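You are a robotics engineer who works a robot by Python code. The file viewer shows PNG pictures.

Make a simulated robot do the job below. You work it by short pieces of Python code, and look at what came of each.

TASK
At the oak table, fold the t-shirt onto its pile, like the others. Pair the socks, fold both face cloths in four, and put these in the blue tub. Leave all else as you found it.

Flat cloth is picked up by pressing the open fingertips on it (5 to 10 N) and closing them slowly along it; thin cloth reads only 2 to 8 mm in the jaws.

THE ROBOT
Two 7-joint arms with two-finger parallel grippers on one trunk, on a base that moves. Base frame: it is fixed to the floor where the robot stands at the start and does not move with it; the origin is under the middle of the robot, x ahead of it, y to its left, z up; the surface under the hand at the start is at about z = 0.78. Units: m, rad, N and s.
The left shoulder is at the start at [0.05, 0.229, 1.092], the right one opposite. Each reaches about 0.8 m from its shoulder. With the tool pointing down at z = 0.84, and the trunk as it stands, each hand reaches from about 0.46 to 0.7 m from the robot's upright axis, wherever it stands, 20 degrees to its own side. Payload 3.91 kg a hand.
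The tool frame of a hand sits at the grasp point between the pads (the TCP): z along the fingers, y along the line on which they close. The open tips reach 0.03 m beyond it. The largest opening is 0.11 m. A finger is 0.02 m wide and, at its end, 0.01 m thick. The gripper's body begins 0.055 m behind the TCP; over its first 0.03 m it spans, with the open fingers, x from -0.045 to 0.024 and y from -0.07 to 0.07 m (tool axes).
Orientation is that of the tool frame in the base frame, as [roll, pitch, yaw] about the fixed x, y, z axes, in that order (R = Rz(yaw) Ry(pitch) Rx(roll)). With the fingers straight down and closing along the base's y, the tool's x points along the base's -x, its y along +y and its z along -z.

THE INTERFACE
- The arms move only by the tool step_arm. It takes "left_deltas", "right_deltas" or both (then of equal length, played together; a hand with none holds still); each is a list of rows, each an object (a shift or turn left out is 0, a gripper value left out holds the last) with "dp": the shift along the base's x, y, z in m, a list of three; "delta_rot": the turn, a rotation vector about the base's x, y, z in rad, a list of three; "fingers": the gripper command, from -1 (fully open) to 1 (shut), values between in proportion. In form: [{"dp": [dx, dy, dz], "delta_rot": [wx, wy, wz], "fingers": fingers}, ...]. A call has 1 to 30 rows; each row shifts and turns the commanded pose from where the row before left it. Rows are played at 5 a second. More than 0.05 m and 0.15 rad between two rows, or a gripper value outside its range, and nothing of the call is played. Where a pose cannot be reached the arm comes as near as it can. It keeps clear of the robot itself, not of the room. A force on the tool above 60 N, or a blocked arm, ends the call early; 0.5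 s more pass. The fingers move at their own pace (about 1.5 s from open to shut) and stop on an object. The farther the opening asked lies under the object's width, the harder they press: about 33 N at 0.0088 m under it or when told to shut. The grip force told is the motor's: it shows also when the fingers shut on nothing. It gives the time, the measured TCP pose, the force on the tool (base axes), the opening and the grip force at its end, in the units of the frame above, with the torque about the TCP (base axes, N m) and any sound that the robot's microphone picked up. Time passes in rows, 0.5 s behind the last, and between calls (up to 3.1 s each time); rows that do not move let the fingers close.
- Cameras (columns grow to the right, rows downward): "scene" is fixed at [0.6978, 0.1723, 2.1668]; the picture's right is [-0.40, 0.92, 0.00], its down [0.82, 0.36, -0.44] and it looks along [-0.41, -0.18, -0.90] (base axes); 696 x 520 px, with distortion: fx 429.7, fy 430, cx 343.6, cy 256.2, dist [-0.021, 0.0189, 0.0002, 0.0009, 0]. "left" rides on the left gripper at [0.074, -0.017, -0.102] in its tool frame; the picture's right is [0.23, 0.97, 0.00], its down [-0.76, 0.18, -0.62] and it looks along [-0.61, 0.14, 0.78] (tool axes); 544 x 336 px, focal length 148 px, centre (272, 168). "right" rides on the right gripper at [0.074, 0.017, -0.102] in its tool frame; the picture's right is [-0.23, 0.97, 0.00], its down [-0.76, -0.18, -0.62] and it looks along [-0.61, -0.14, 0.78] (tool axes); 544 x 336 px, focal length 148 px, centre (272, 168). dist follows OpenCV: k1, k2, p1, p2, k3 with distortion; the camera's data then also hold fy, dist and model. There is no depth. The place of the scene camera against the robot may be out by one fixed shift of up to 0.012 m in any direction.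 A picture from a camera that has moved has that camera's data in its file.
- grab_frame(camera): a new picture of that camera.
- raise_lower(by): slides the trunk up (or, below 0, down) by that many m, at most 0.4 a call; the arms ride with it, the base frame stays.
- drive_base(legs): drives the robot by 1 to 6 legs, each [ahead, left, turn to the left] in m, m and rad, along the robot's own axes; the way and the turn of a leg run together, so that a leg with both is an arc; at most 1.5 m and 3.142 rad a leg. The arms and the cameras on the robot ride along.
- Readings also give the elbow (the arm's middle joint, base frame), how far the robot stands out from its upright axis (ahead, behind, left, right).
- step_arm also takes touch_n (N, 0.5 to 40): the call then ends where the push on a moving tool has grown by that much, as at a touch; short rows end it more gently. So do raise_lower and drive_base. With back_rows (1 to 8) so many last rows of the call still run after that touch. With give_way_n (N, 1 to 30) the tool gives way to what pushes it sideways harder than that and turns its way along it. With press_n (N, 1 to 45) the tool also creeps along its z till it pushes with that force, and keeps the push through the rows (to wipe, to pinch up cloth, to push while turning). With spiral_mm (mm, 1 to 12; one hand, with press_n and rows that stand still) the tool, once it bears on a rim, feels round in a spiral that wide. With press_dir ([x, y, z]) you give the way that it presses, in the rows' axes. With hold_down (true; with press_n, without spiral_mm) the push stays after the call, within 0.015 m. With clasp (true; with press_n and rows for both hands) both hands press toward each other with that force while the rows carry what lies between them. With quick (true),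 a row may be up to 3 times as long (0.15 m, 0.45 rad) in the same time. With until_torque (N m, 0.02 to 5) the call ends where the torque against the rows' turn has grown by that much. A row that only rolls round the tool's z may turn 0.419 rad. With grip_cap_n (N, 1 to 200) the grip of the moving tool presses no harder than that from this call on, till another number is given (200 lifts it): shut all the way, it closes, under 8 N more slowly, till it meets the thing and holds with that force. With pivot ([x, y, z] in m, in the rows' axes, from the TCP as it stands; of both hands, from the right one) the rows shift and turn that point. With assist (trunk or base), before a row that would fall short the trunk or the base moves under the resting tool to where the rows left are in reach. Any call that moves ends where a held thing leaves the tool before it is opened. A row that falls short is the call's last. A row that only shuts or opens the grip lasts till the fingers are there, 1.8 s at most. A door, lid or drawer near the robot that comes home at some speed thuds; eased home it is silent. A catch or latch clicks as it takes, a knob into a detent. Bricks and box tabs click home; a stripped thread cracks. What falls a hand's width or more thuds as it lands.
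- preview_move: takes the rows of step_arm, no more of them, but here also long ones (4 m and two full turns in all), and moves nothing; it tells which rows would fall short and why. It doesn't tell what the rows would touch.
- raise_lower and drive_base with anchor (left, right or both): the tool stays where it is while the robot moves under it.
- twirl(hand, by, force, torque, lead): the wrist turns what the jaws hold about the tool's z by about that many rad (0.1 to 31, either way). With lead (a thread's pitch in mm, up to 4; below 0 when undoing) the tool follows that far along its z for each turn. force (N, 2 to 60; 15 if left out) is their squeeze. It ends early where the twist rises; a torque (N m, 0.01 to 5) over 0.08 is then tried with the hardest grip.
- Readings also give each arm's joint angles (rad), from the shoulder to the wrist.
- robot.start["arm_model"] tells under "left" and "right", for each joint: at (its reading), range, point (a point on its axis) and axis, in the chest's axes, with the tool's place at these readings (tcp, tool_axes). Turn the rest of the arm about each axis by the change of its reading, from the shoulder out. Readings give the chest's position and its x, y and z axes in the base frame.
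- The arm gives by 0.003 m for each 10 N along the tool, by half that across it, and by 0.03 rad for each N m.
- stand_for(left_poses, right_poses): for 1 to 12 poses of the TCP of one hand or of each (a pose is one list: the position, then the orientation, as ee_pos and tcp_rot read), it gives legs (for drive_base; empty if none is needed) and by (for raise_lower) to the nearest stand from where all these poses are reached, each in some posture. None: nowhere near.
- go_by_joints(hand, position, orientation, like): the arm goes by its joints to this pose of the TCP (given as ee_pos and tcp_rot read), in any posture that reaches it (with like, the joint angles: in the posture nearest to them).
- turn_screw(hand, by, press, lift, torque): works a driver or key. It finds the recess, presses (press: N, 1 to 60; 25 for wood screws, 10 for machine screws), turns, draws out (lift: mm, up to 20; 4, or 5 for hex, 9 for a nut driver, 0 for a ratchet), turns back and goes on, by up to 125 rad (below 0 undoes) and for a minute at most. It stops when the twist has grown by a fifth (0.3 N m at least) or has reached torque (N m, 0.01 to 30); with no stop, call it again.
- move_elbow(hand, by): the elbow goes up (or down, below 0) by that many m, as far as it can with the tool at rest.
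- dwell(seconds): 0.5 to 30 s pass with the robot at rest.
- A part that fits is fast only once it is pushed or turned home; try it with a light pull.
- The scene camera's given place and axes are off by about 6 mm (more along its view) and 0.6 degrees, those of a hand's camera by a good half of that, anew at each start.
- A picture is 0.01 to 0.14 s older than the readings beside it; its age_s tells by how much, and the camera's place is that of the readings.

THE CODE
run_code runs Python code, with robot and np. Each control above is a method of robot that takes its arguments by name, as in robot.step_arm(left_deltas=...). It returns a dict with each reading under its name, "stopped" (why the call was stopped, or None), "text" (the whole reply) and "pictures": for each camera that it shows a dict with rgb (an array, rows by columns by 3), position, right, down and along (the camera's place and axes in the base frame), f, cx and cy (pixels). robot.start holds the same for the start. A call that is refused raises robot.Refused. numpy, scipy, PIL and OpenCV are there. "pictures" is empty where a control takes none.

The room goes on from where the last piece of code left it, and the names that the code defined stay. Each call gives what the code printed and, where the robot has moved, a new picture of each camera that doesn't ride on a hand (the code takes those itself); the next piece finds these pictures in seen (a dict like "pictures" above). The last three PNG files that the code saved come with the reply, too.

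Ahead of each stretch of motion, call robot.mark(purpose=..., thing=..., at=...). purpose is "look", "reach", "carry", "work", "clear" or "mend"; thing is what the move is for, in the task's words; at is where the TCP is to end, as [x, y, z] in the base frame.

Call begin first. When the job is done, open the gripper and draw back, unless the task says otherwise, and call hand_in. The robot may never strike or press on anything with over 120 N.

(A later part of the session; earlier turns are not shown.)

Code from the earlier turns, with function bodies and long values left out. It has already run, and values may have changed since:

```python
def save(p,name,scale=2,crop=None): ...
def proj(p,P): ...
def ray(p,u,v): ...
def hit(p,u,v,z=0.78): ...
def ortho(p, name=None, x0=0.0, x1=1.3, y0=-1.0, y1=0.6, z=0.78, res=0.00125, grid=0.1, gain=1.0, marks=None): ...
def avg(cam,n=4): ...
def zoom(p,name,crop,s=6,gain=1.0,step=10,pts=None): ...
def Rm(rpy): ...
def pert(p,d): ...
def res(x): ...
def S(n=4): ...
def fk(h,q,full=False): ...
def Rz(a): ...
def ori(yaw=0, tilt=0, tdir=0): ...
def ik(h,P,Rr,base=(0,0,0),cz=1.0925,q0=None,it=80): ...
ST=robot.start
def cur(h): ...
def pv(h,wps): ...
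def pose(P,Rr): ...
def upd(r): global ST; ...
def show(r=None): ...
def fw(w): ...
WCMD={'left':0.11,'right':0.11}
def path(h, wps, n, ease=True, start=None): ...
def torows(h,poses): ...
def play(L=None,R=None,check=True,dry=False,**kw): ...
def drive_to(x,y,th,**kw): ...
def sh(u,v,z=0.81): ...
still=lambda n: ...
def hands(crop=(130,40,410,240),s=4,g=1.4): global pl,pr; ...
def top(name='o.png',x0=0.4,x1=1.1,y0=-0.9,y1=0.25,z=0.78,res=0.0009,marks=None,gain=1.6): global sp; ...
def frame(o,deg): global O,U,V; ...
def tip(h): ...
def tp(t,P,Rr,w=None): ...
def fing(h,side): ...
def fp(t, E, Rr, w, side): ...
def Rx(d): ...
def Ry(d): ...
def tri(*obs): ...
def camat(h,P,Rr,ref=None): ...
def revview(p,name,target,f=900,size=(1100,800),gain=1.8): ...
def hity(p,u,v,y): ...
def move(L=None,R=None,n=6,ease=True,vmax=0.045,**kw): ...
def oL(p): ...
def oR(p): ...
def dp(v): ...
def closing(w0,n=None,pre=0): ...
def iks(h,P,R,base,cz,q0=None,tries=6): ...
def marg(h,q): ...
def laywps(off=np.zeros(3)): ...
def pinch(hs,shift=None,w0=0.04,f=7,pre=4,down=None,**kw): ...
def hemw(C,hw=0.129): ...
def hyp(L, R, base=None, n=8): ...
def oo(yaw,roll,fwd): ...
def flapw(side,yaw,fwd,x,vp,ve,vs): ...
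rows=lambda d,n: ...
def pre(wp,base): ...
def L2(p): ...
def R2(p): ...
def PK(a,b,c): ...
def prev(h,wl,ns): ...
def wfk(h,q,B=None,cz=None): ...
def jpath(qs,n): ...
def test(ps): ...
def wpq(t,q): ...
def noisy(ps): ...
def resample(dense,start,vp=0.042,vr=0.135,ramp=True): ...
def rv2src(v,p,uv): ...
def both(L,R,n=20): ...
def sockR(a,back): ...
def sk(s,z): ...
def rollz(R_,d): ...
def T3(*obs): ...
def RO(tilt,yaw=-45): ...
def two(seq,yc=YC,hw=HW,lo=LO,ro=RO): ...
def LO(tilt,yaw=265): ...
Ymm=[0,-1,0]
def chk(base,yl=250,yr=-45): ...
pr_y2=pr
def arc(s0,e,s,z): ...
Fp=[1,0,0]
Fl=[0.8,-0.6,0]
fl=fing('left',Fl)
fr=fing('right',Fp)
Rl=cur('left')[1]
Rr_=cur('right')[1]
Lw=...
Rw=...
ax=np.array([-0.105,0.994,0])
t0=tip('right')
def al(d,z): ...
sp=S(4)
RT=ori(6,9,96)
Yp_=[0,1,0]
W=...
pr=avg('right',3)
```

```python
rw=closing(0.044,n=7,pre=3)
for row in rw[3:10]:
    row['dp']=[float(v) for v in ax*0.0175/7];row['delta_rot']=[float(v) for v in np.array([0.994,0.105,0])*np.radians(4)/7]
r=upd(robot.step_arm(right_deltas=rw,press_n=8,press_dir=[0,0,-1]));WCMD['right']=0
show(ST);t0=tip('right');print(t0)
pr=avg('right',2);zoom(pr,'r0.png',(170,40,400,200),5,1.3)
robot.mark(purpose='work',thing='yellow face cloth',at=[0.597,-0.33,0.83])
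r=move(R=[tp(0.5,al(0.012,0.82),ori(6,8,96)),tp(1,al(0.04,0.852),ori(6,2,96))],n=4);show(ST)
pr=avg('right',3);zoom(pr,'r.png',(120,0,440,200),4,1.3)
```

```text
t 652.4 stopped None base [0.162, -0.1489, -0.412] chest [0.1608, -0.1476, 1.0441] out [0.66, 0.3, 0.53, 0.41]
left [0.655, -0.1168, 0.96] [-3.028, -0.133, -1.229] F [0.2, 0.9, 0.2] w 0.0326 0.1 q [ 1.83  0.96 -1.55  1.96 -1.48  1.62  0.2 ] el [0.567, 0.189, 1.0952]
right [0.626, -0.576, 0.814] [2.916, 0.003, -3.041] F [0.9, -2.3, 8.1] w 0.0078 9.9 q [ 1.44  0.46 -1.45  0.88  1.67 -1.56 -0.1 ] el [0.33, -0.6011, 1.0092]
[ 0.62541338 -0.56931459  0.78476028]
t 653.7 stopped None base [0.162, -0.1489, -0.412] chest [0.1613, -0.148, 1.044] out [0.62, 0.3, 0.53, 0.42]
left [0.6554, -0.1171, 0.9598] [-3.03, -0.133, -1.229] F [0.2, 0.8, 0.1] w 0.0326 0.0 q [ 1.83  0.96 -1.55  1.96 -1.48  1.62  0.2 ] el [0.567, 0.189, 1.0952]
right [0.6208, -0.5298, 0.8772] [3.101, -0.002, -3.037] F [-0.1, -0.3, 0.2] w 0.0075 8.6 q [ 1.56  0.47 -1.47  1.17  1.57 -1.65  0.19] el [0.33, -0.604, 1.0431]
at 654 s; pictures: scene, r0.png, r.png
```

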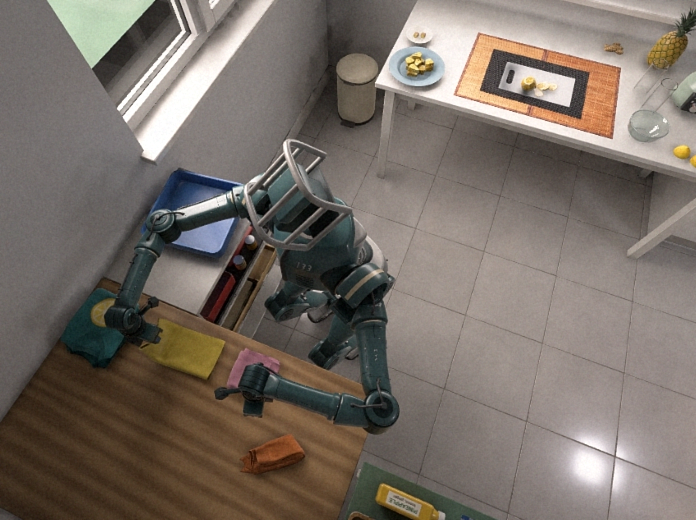

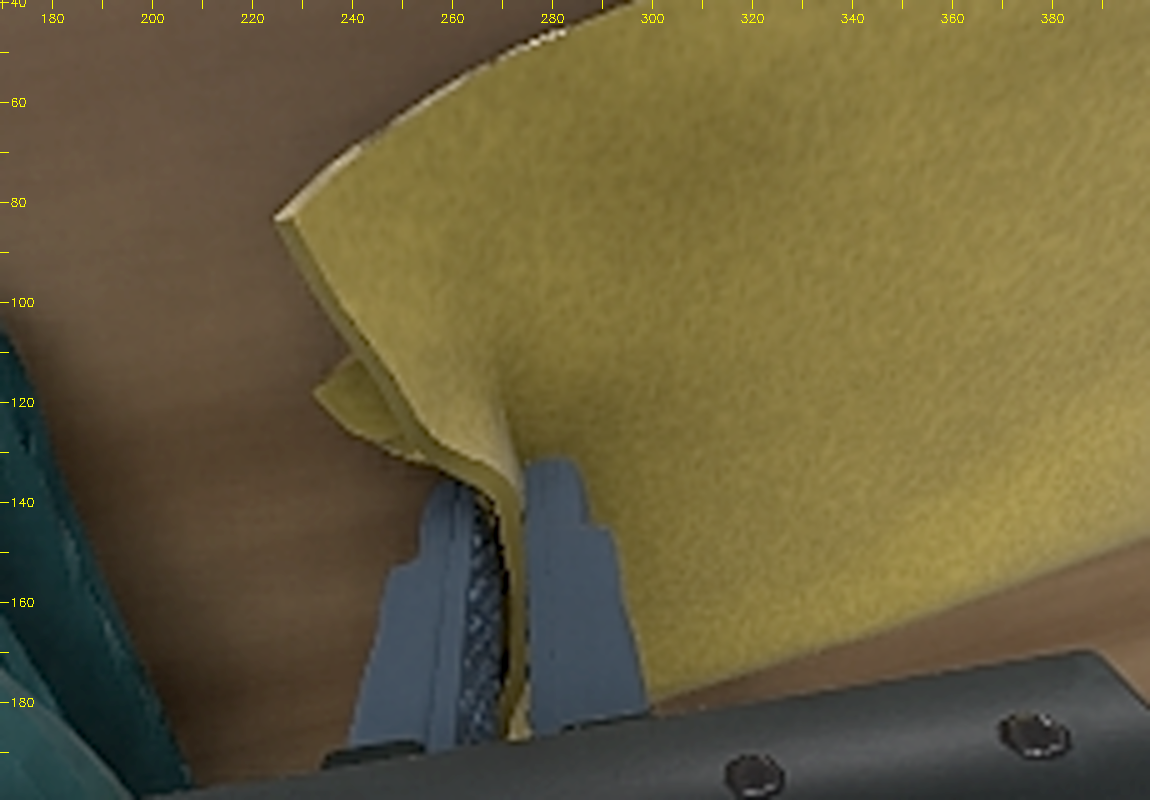

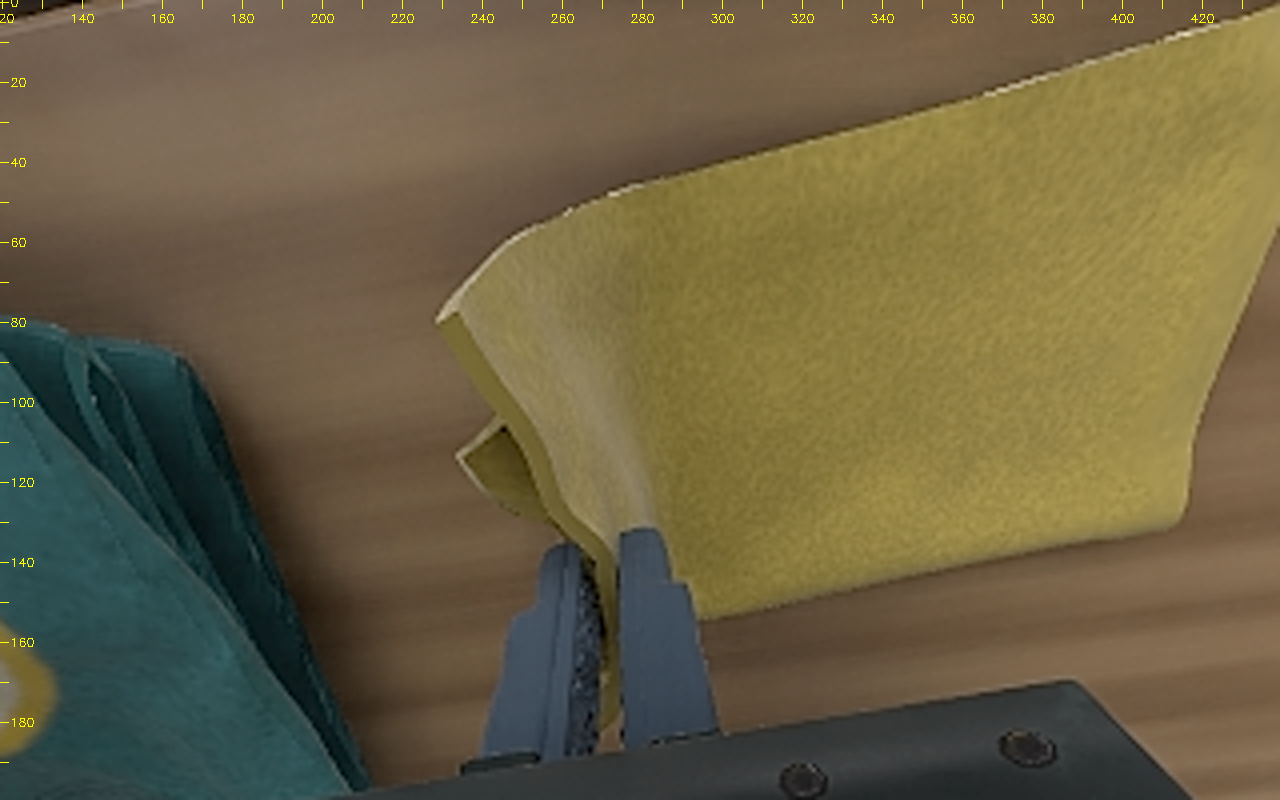

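```python
Rw=[tp(0.22,al(0.09,0.876),ori(6,3,-84)),tp(0.48,al(0.15,0.872),ori(6,12,-84)),tp(0.75,al(0.198,0.845),ori(6,26,-84)),tp(1,al(0.219,0.808),ori(6,36,-84))]
Lw=[tp(0.6,(0.70,0.06,0.96),ori(120,10,-30)),tp(1,(0.70,0.07,0.96),ori(120,10,-30))]
r=move(L=Lw,R=Rw,n=11);show(ST);print(tip('right'))
sp=S(4);zoom(sp,'s.png',(140,300,270,410),8,1.5)
pr=avg('right',3);zoom(pr,'r.png',(150,20,370,200),5,1.3)
ortho(pr,'o.png',x0=0.49,x1=0.71,y0=-0.51,y1=-0.28,z=0.792,res=0.0003,grid=0.02,gain=1.4)
```

```text
t 656.6 stopped None base [0.162, -0.1489, -0.412] chest [0.1613, -0.1479, 1.0437] out [0.5, 0.3, 0.59, 0.3]
left [0.6957, 0.0723, 0.9893] [-3.053, -0.152, -1.056] F [0.2, 0.7, 0.1] w 0.0326 0.0 q [ 1.87  1.41 -1.47  1.87 -1.47  1.77 -0.17] el [0.4781, 0.2949, 1.066]
right [0.6009, -0.3343, 0.8317] [-2.514, 0.0, -3.039] F [0.0, 0.1, 0.8] w 0.0075 8.5 q [ 1.65 -0.09 -1.86  1.35  1.33 -1.8   0.91] el [0.416, -0.457, 1.0621]
[ 0.6027041  -0.35182331  0.8074167 ]
at 657 s; pictures: scene, s.png, r.png, o.png
```

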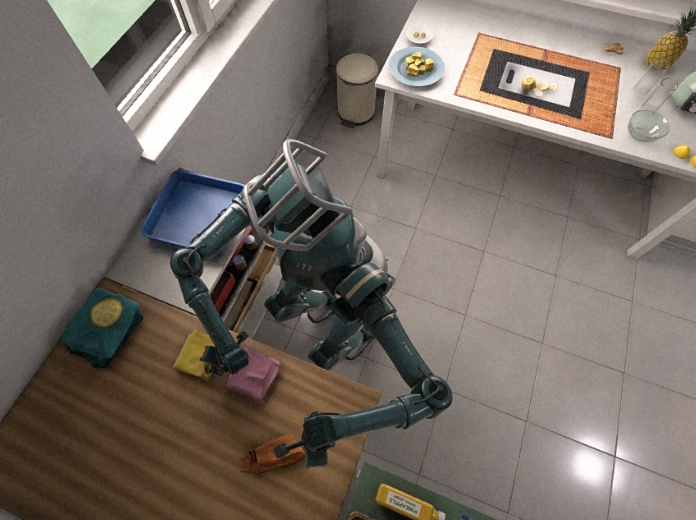

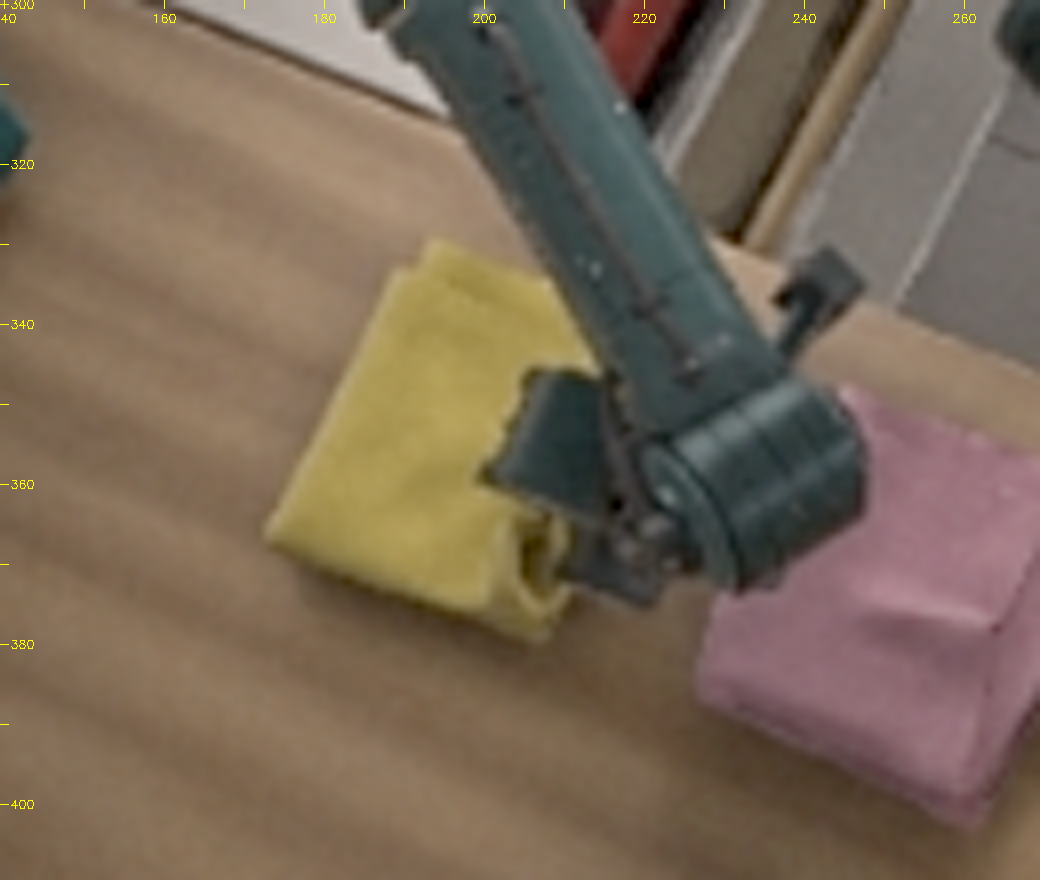

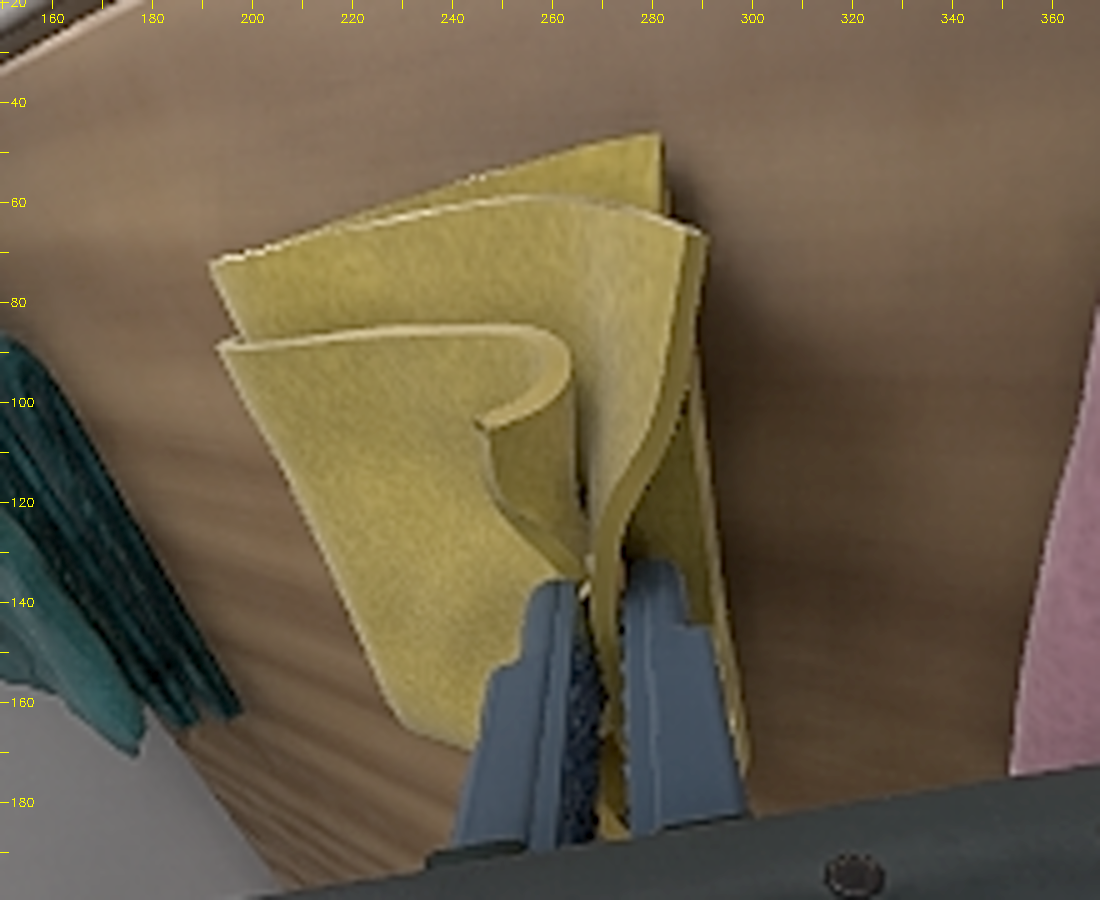

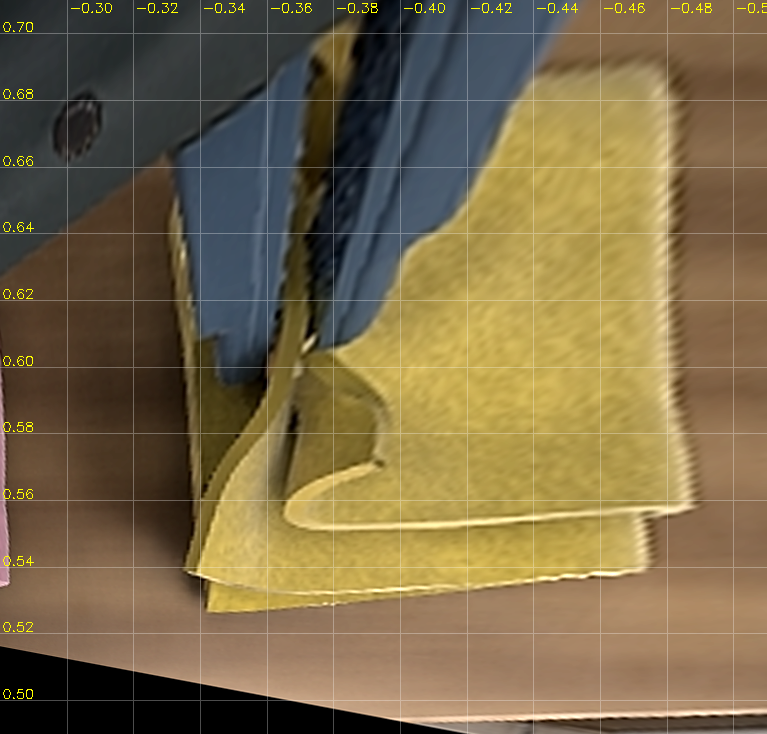

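```python
robot.mark(purpose='clear',thing='yellow face cloth',at=[0.575,-0.32,0.885])
Rw=[fp(0.35,(0.602,-0.354,0.812),ori(6,18,-84),0.036,Ymm),fp(0.65,(0.588,-0.335,0.807),ori(6,8,-84),0.036,Ymm),fp(0.8,(0.58,-0.322,0.817),ori(6,4,-84),0.036,Ymm),tp(1,(0.572,-0.325,0.86),ori(6),0.036)]
r=move(R=Rw,n=10,ease=False);show(ST)
sp=S(4);zoom(sp,'s.png',(140,300,270,410),8,1.5)
pr=avg('right',3);zoom(pr,'r.png',(150,20,370,200),5,1.3)
ortho(pr,'o.png',x0=0.49,x1=0.71,y0=-0.51,y1=-0.28,z=0.795,res=0.0003,grid=0.02,gain=1.4)
```

```text
t 659.1 stopped None base [0.162, -0.1488, -0.412] chest [0.1614, -0.1478, 1.0451] out [0.49, 0.3, 0.59, 0.34]
left [0.6958, 0.0725, 0.989] [-3.053, -0.152, -1.054] F [0.3, 0.9, 0.1] w 0.0326 0.1 q [ 1.87  1.42 -1.47  1.87 -1.47  1.77 -0.17] el [0.477, 0.2949, 1.067]
right [0.5714, -0.3244, 0.891] [-3.138, 0.002, -3.032] F [-0.1, -0.2, 0.6] w 0.0364 0.0 q [ 1.61  0.24 -1.51  1.57  1.61 -1.64  0.81] el [0.3742, -0.55, 1.0599]
at 659 s; pictures: scene, s.png, r.png, o.png
```

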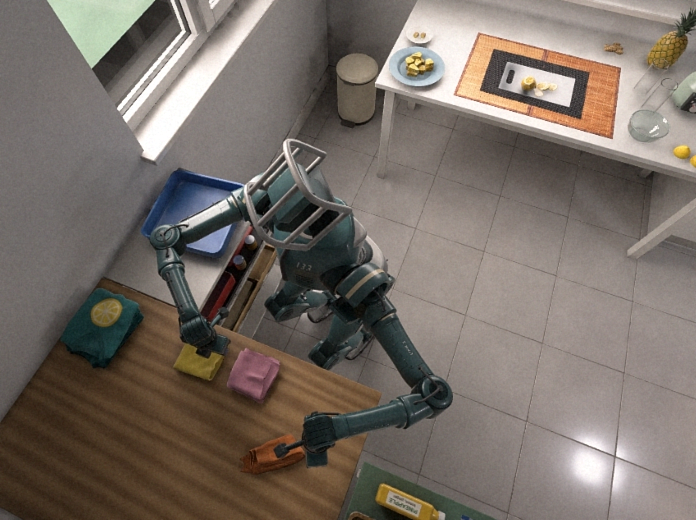

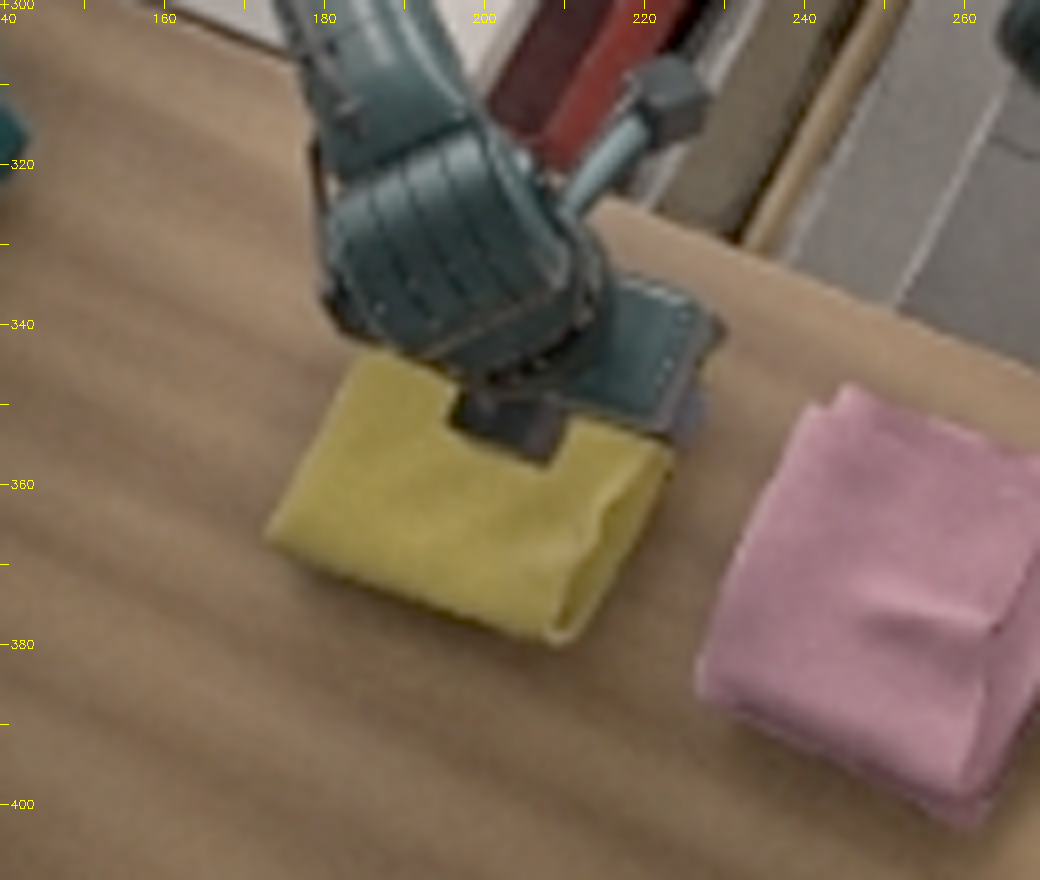

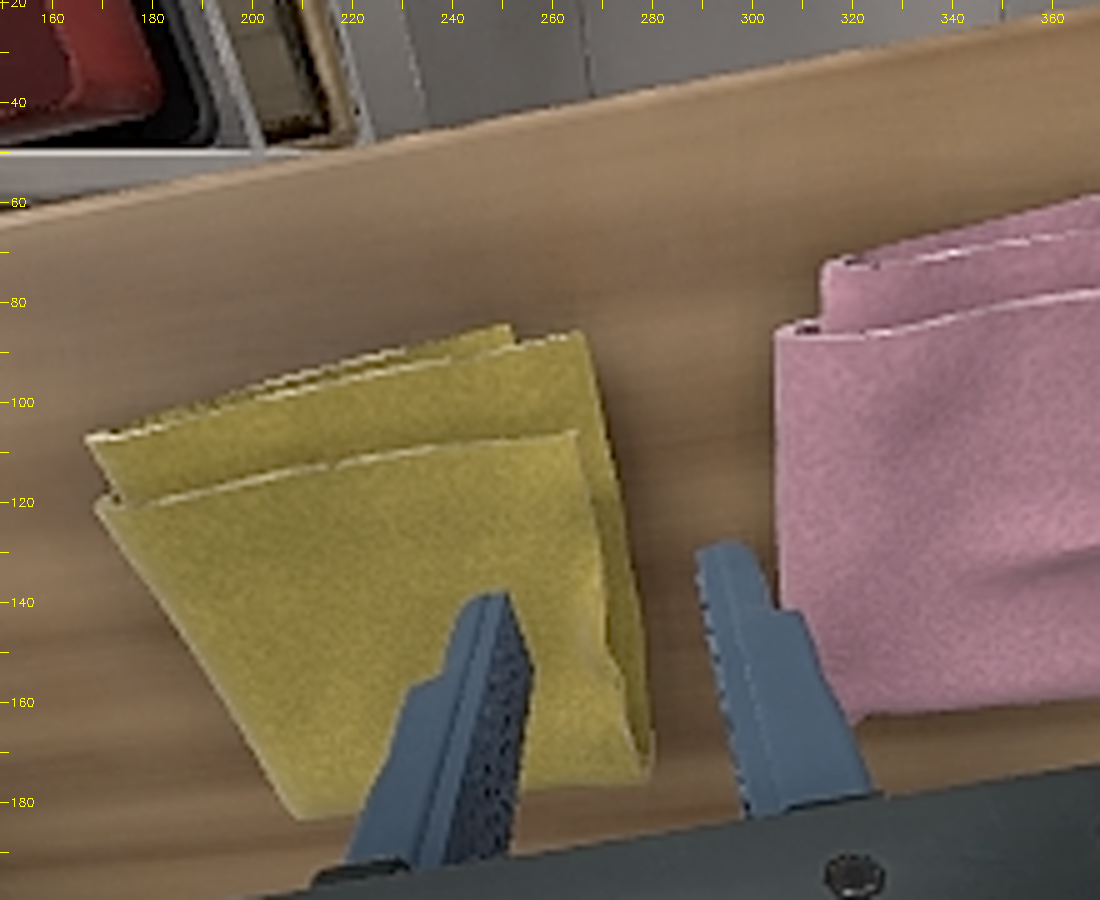

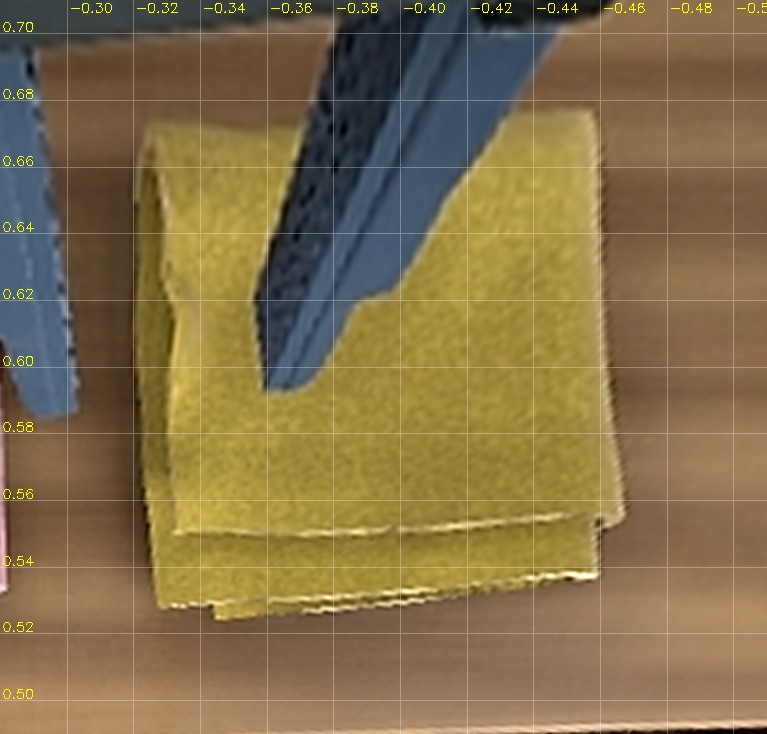

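```python
robot.mark(purpose='reach',thing='yellow face cloth',at=[0.607,-0.44,0.815])
RT=ori(5,13,95);ax=np.array([-0.087,0.996,0])
r=move(R=[tp(0.6,(0.603,-0.445,0.845),ori(5,9,95),0.044),fp(1,(0.606,-0.431,0.7965),RT,0.044,Yp_)],n=7)
print(fing('right',[0,-1,0]))
pr=avg('right',2);zoom(pr,'r0.png',(170,40,400,200),5,1.3)
rw=closing(0.044,n=7,pre=3)
for row in rw[3:10]:
    row['dp']=[float(v) for v in ax*0.016/7];row['delta_rot']=[float(v) for v in np.array([0.996,0.087,0])*np.radians(4)/7]
r=upd(robot.step_arm(right_deltas=rw,press_n=7,press_dir=[0,0,-1]));WCMD['right']=0
show(ST);t0=tip('right');print(t0)
pr=avg('right',2);zoom(pr,'r.png',(170,40,400,200),5,1.3)
```

```text
[ 0.60944733 -0.47403168  0.78647945]
t 663.6 stopped None base [0.162, -0.1489, -0.412] chest [0.1607, -0.1477, 1.0486] out [0.6, 0.3, 0.59, 0.41]
left [0.6953, 0.0728, 0.9892] [-3.051, -0.152, -1.056] F [0.3, 0.9, 0.3] w 0.0326 0.1 q [ 1.86  1.42 -1.48  1.88 -1.47  1.76 -0.17] el [0.4758, 0.2961, 1.0701]
right [0.6077, -0.4437, 0.8183] [2.847, 0.005, -3.051] F [-0.6, -2.6, 8.3] w 0.0088 32.7 q [ 1.39  0.46 -1.43  1.28  1.68 -1.49  0.3 ] el [0.329, -0.5991, 1.0]
[ 0.60705492 -0.43501223  0.78959274]
at 664 s; pictures: scene, r0.png, r.png
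```

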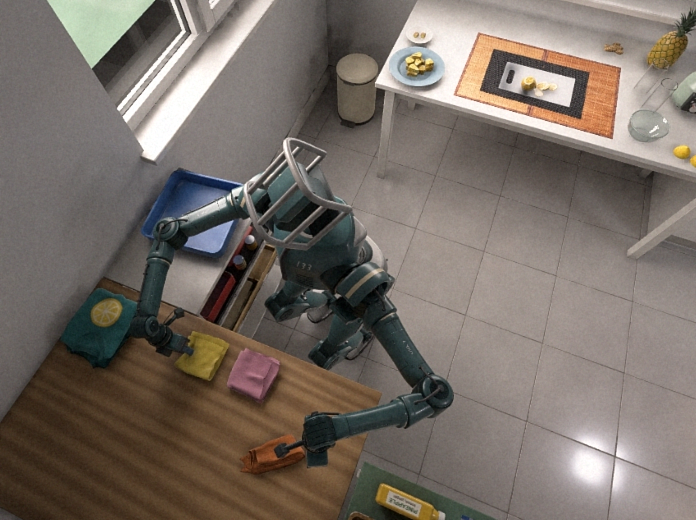

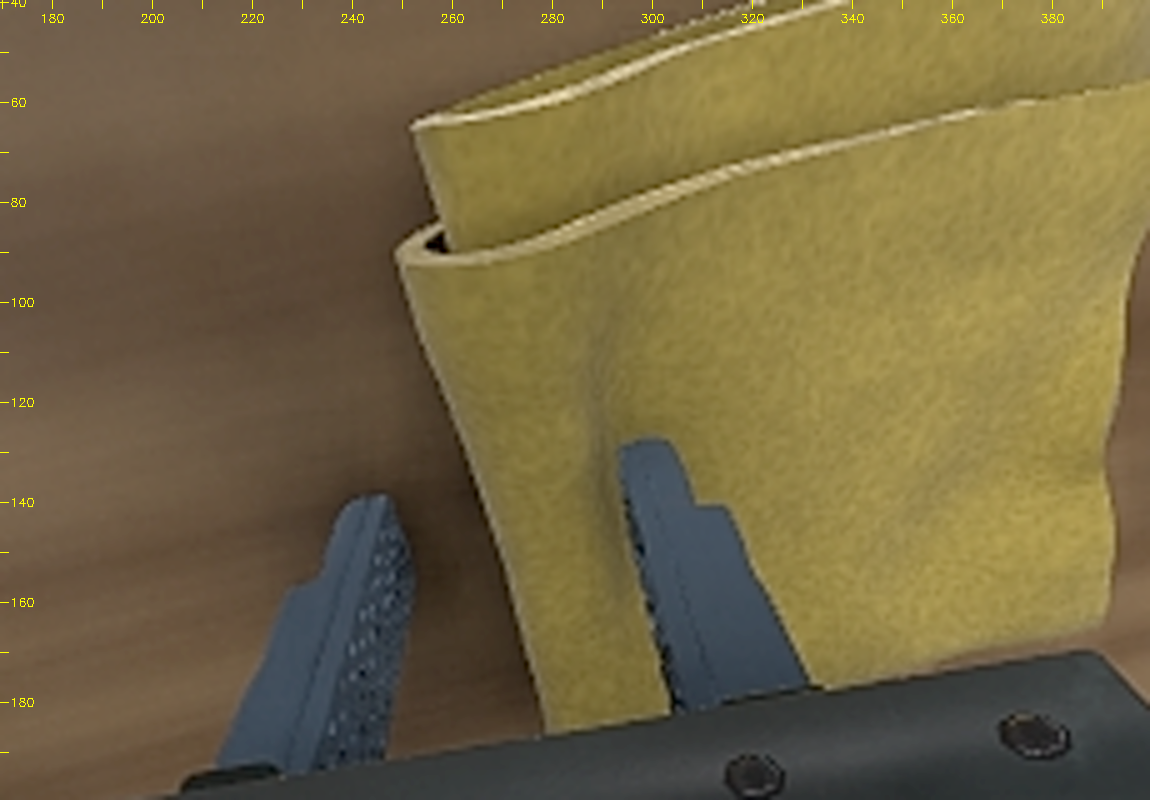

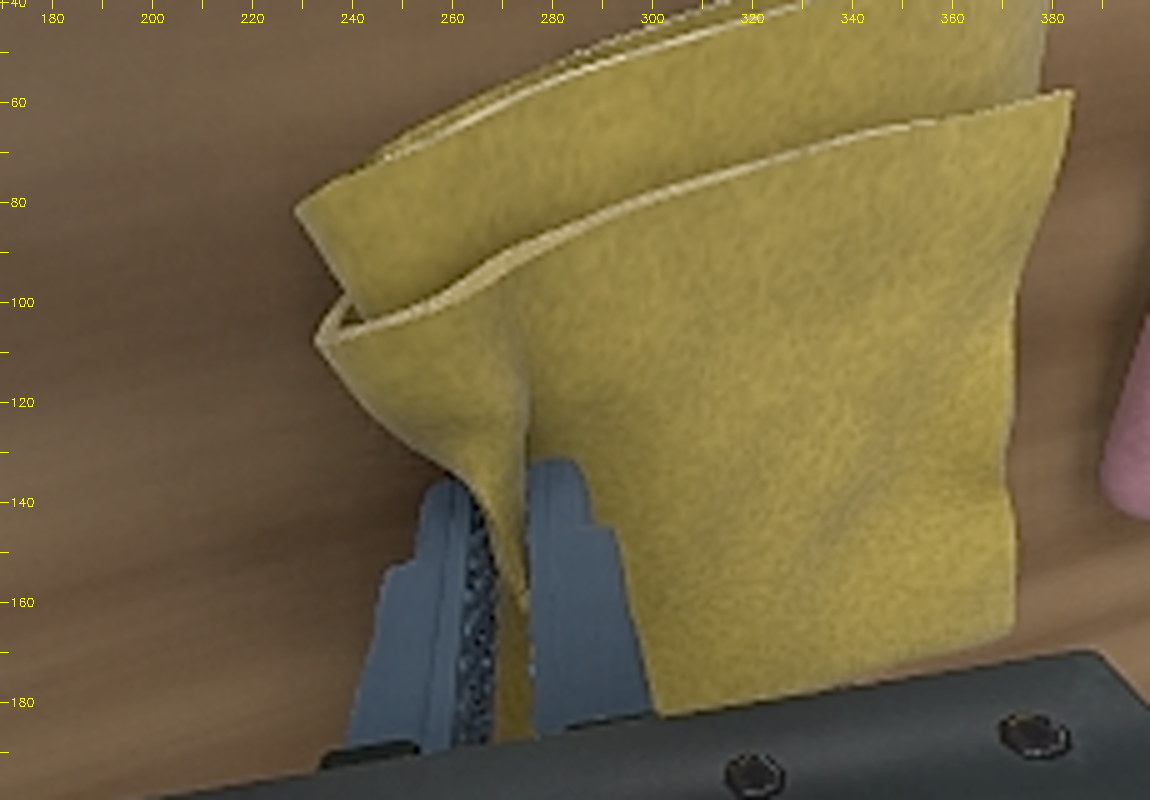

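```python
robot.mark(purpose='carry',thing='yellow face cloth',at=[0.53,-0.44,1.04])
r=move(R=[tp(0.35,(0.603,-0.415,0.86),ori(5,12,95)),tp(0.7,(0.59,-0.40,0.95),ori(5,0,95)),tp(1,(0.53,-0.44,1.01),ori(7,10,-82))],n=9)
show(ST)
pr=avg('right',3);zoom(pr,'r.png',(60,0,440,200),3,1.3)
sp=S(6);zoom(sp,'s.png',(130,155,270,400),5,1.4)
for base in (None,(0.162,-0.149,-0.6),(0.162,-0.149,-0.78),(0.1,-0.14,-0.6)):
    for u in (0.225,0.095):
        Rw=[tp(0,(0.4,-0.56,1.01),ori(8,20,-82)),tp(0,(u,-0.74,0.98),ori(8,30,-82)),tp(0,(u,-0.72,0.87),ori(8,30,-82)),tp(0,(u-0.01,-0.67,0.81),ori(8,30,-82)),tp(0,(u-0.01,-0.63,0.88),ori(8,10,-82))]
        print(base,u,hyp(None,Rw,base)[:200])
```

```text
t 665.8 stopped None base [0.162, -0.1489, -0.412] chest [0.1613, -0.1479, 1.0488] out [0.49, 0.3, 0.59, 0.41]
left [0.6959, 0.0726, 0.9891] [-3.053, -0.152, -1.056] F [0.3, 0.8, 0.0] w 0.0326 0.0 q [ 1.84  1.42 -1.45  1.88 -1.48  1.76 -0.17] el [0.4769, 0.296, 1.0687]
right [0.5285, -0.4343, 1.0354] [-2.974, -0.003, -3.028] F [0.0, -0.3, 0.2] w 0.0082 30.1 q [ 2.04  0.48 -1.63  1.64  1.86 -1.8   0.63] el [0.2991, -0.5951, 1.1759]
None 0.225 right hand would fall short: row 2, 3, 4, 5 (row 2: joint 1, 6 at its end (1 is at the shoulder); short by 0.089 m and 0.052 rad; another posture of the arm reaches the last pose; with assist the robo
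None 0.095 right hand would fall short: row 2, 3, 4, 5 (row 2: joint 1, 6 at its end (1 is at the shoulder); short by 0.216 m and 0.105 rad; the last pose is in reach with the trunk moved by -0.05 m; with assist
(0.162, -0.149, -0.6) 0.225 every row is in reach
(0.162, -0.149, -0.6) 0.095 right hand would fall short: row 4, 5 (row 4: joint 4 at its end (1 is at the shoulder); short by 0.05 m and 0.0 rad; another posture of the arm reaches the last pose; with assist the robot looks for 
(0.162, -0.149, -0.78) 0.225 every row is in reach
(0.162, -0.149, -0.78) 0.095 right hand would fall short: row 4 (row 4: joint 4 at its end (1 is at the shoulder); short by 0.01 m and 0.0 rad; another posture of the arm reaches the last pose; with assist the robot looks for a p
(0.1, -0.14, -0.6) 0.225 every row is in reach
(0.1, -0.14, -0.6) 0.095 right hand would fall short: row 4, 5 (row 4: joint 4 at its end (1 is at the shoulder); short by 0.019 m and 0.0 rad; another posture of the arm reaches the last pose; with assist the robot looks for
at 669 s; pictures: scene, r.png, s.png
```

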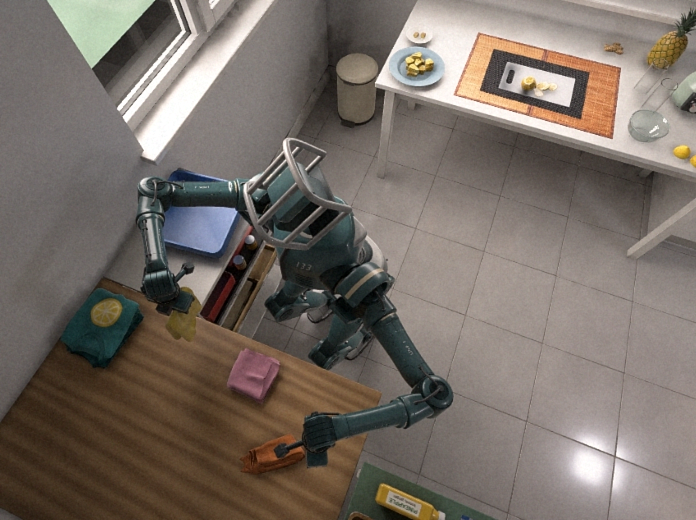

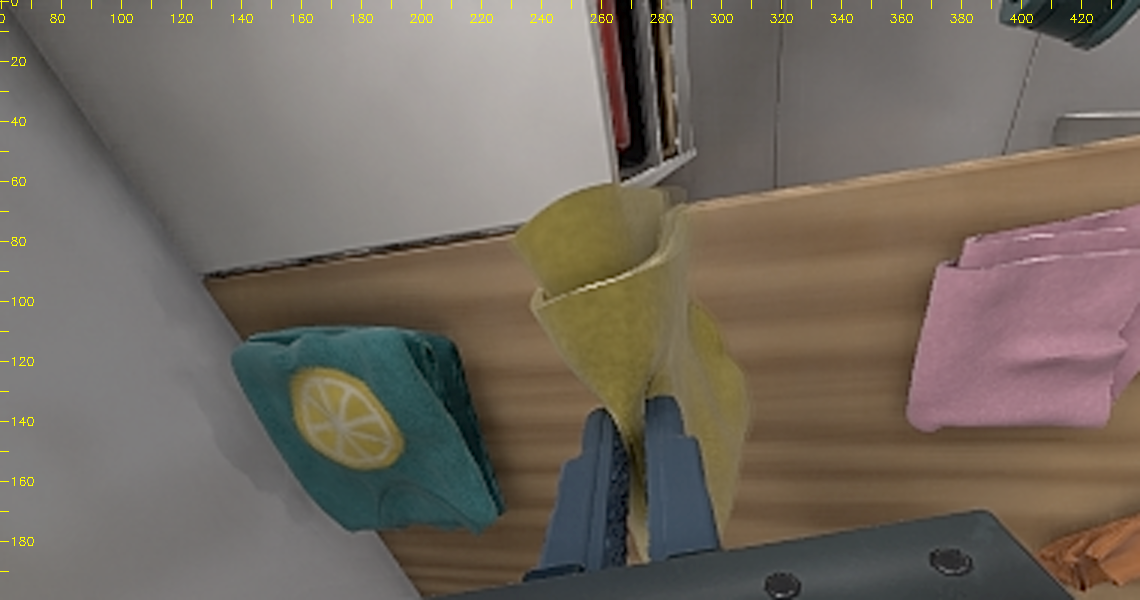

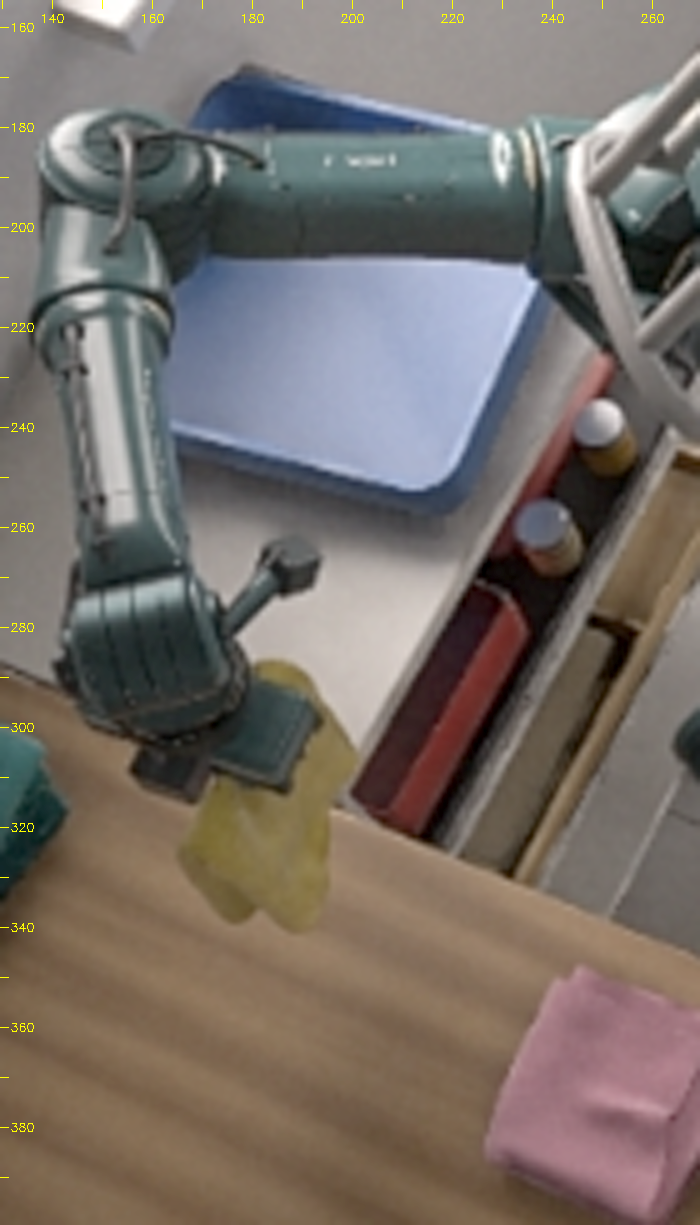

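```python
for z in (0.85,0.86,0.87): print(z,[tuple(np.round(hit(sp,u,v,z)[:2],3)) for u,v in ((177,167),(249,183),(220,255),(140,234))])
print([tuple(np.round(hit(sp,u,v,0.783)[:2],3)) for u,v in ((150,235),(181,182),(240,194),(219,258))])
ortho(pr_y2,'r.png',x0=0.1,x1=0.4,y0=-0.88,y1=-0.45,z=0.86,res=0.0005,grid=0.02,gain=1.3)
ortho(sp,'o.png',x0=-0.05,x1=0.4,y0=-0.88,y1=-0.45,z=0.86,res=0.0005,grid=0.02,gain=1.3)
for base in (None,(0.162,-0.149,-0.6),(0.162,-0.149,-0.75)):
    for y0 in (-0.745,-0.62):
        Rw=[tp(0,(0.35,-0.6,1.01),ori(50,10,140)),tp(0,(0.09,y0,1.0),ori(99,20,189)),tp(0,(0.08,y0,0.89),ori(99,25,189)),tp(0,(0.155,y0+0.012,0.80),ori(99,25,189)),tp(0,(0.2,y0+0.02,0.88),ori(99,10,189))]
        print(base,y0,hyp(None,Rw,base)[:200])
```

```text
0.85 [(np.float64(0.028), np.float64(-0.842)), (np.float64(-0.018), np.float64(-0.551)), (np.float64(0.284), np.float64(-0.492)), (np.float64(0.328), np.float64(-0.796))]
0.86 [(np.float64(0.033), np.float64(-0.834)), (np.float64(-0.013), np.float64(-0.545)), (np.float64(0.287), np.float64(-0.487)), (np.float64(0.331), np.float64(-0.789))]
0.87 [(np.float64(0.038), np.float64(-0.826)), (np.float64(-0.007), np.float64(-0.54)), (np.float64(0.29), np.float64(-0.482)), (np.float64(0.334), np.float64(-0.781))]
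[(np.float64(0.298), np.float64(-0.808)), (np.float64(0.049), np.float64(-0.837)), (np.float64(0.004), np.float64(-0.593)), (np.float64(0.275), np.float64(-0.523))]
None -0.745 right hand would fall short: row 2, 3, 4, 5 (row 2: joint 1, 3, 6 at its end (1 is at the shoulder); short by 0.209 m and 0.628 rad; another posture of the arm reaches the last pose; with assist the r
None -0.62 right hand would fall short: row 2, 3, 4, 5 (row 2: joint 1, 3, 6 at its end (1 is at the shoulder); short by 0.176 m and 0.593 rad; another posture of the arm reaches the last pose; with assist the r
(0.162, -0.149, -0.6) -0.745 right hand would fall short: row 2, 3, 4 (row 2: joint 3, 6 at its end (1 is at the shoulder); short by 0.104 m and 0.314 rad; another posture of the arm reaches the last pose; with assist the robot l
(0.162, -0.149, -0.6) -0.62 right hand would fall short: row 2, 3, 4 (row 2: joint 1, 3, 6 at its end (1 is at the shoulder); short by 0.084 m and 0.279 rad; another posture of the arm reaches the last pose; with assist the robo
(0.162, -0.149, -0.75) -0.745 every row is in reach
(0.162, -0.149, -0.75) -0.62 right hand would fall short: row 2, 3 (row 2: joint 1, 3, 6 at its end (1 is at the shoulder); short by 0.013 m and 0.035 rad; another posture of the arm reaches the last pose; with assist the robot l
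at 669 s; pictures: scene, r.png, o.png
```

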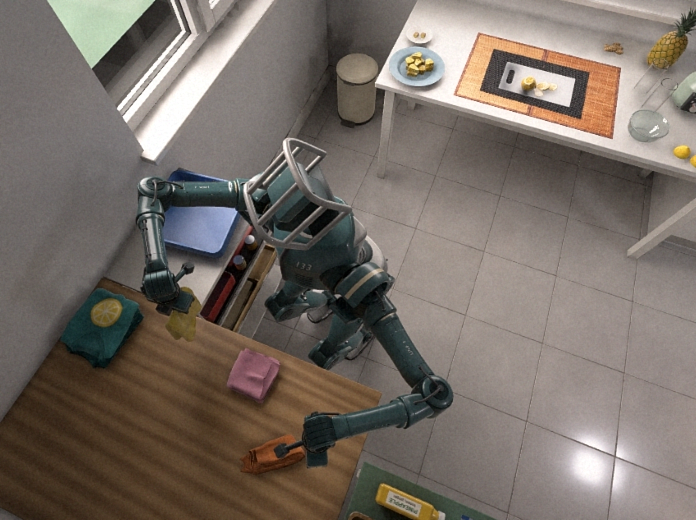

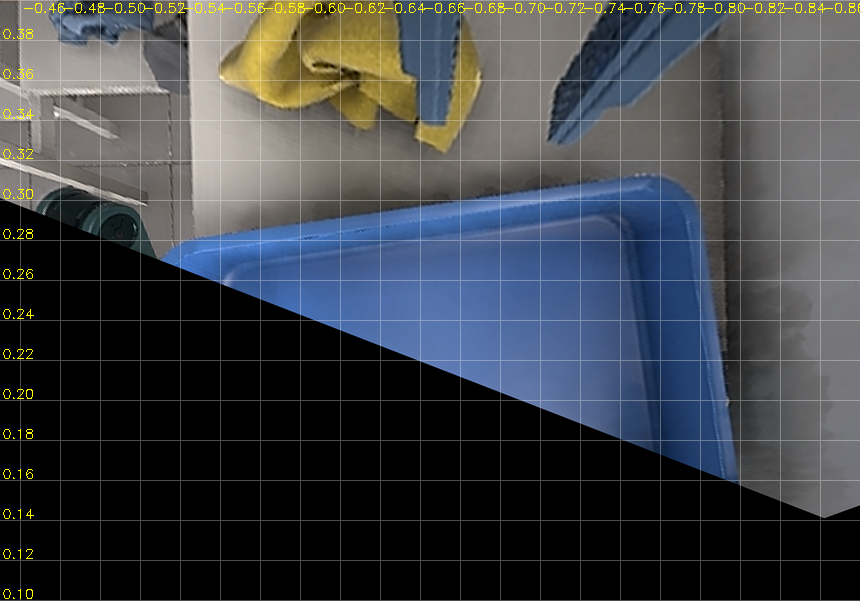

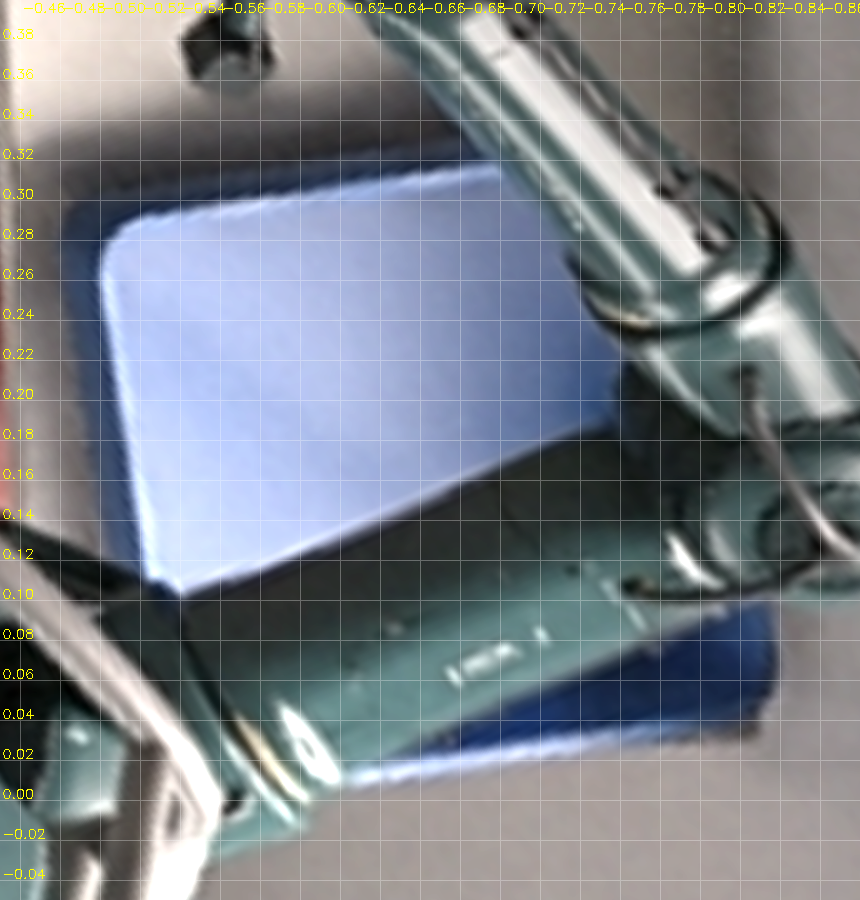

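```python
TC=np.array([0.157,-0.67,0]);TU=np.array([0.989,0.148,0]);TV=np.array([-0.148,0.989,0])
def tb(u,v,z): return TC+TU*u+TV*v+np.array([0,0,z])
for base in (None,(0.162,-0.149,-0.55),(0.162,-0.149,-0.7)):
    for v in (-0.062,0.062):
        Rw=[tp(0,(0.4,-0.58,1.01),ori(-35,5,30)),tp(0,tb(0.08,v,1.0),ori(-81.5,15,8.5)),tp(0,tb(0.075,v,0.89),ori(-81.5,22,8.5)),tp(0,tb(0.015,v,0.80),ori(-81.5,22,8.5)),tp(0,tb(-0.03,v,0.85),ori(-81.5,5,8.5)),tp(0,tb(0,v,0.95),ori(-60,0,8.5))]
        print(base,v,hyp(None,Rw,base)[:200])
pr=avg('right',3);zoom(pr,'r.png',(180,20,360,200),6,1.3)
sp=S(6);zoom(sp,'s.png',(140,260,230,360),10,1.6)
```

```text
None -0.062 every row is in reach
None 0.062 every row is in reach
(0.162, -0.149, -0.55) -0.062 every row is in reach
(0.162, -0.149, -0.55) 0.062 every row is in reach
(0.162, -0.149, -0.7) -0.062 every row is in reach
(0.162, -0.149, -0.7) 0.062 every row is in reach
at 669 s; pictures: scene, r.png, s.png
```

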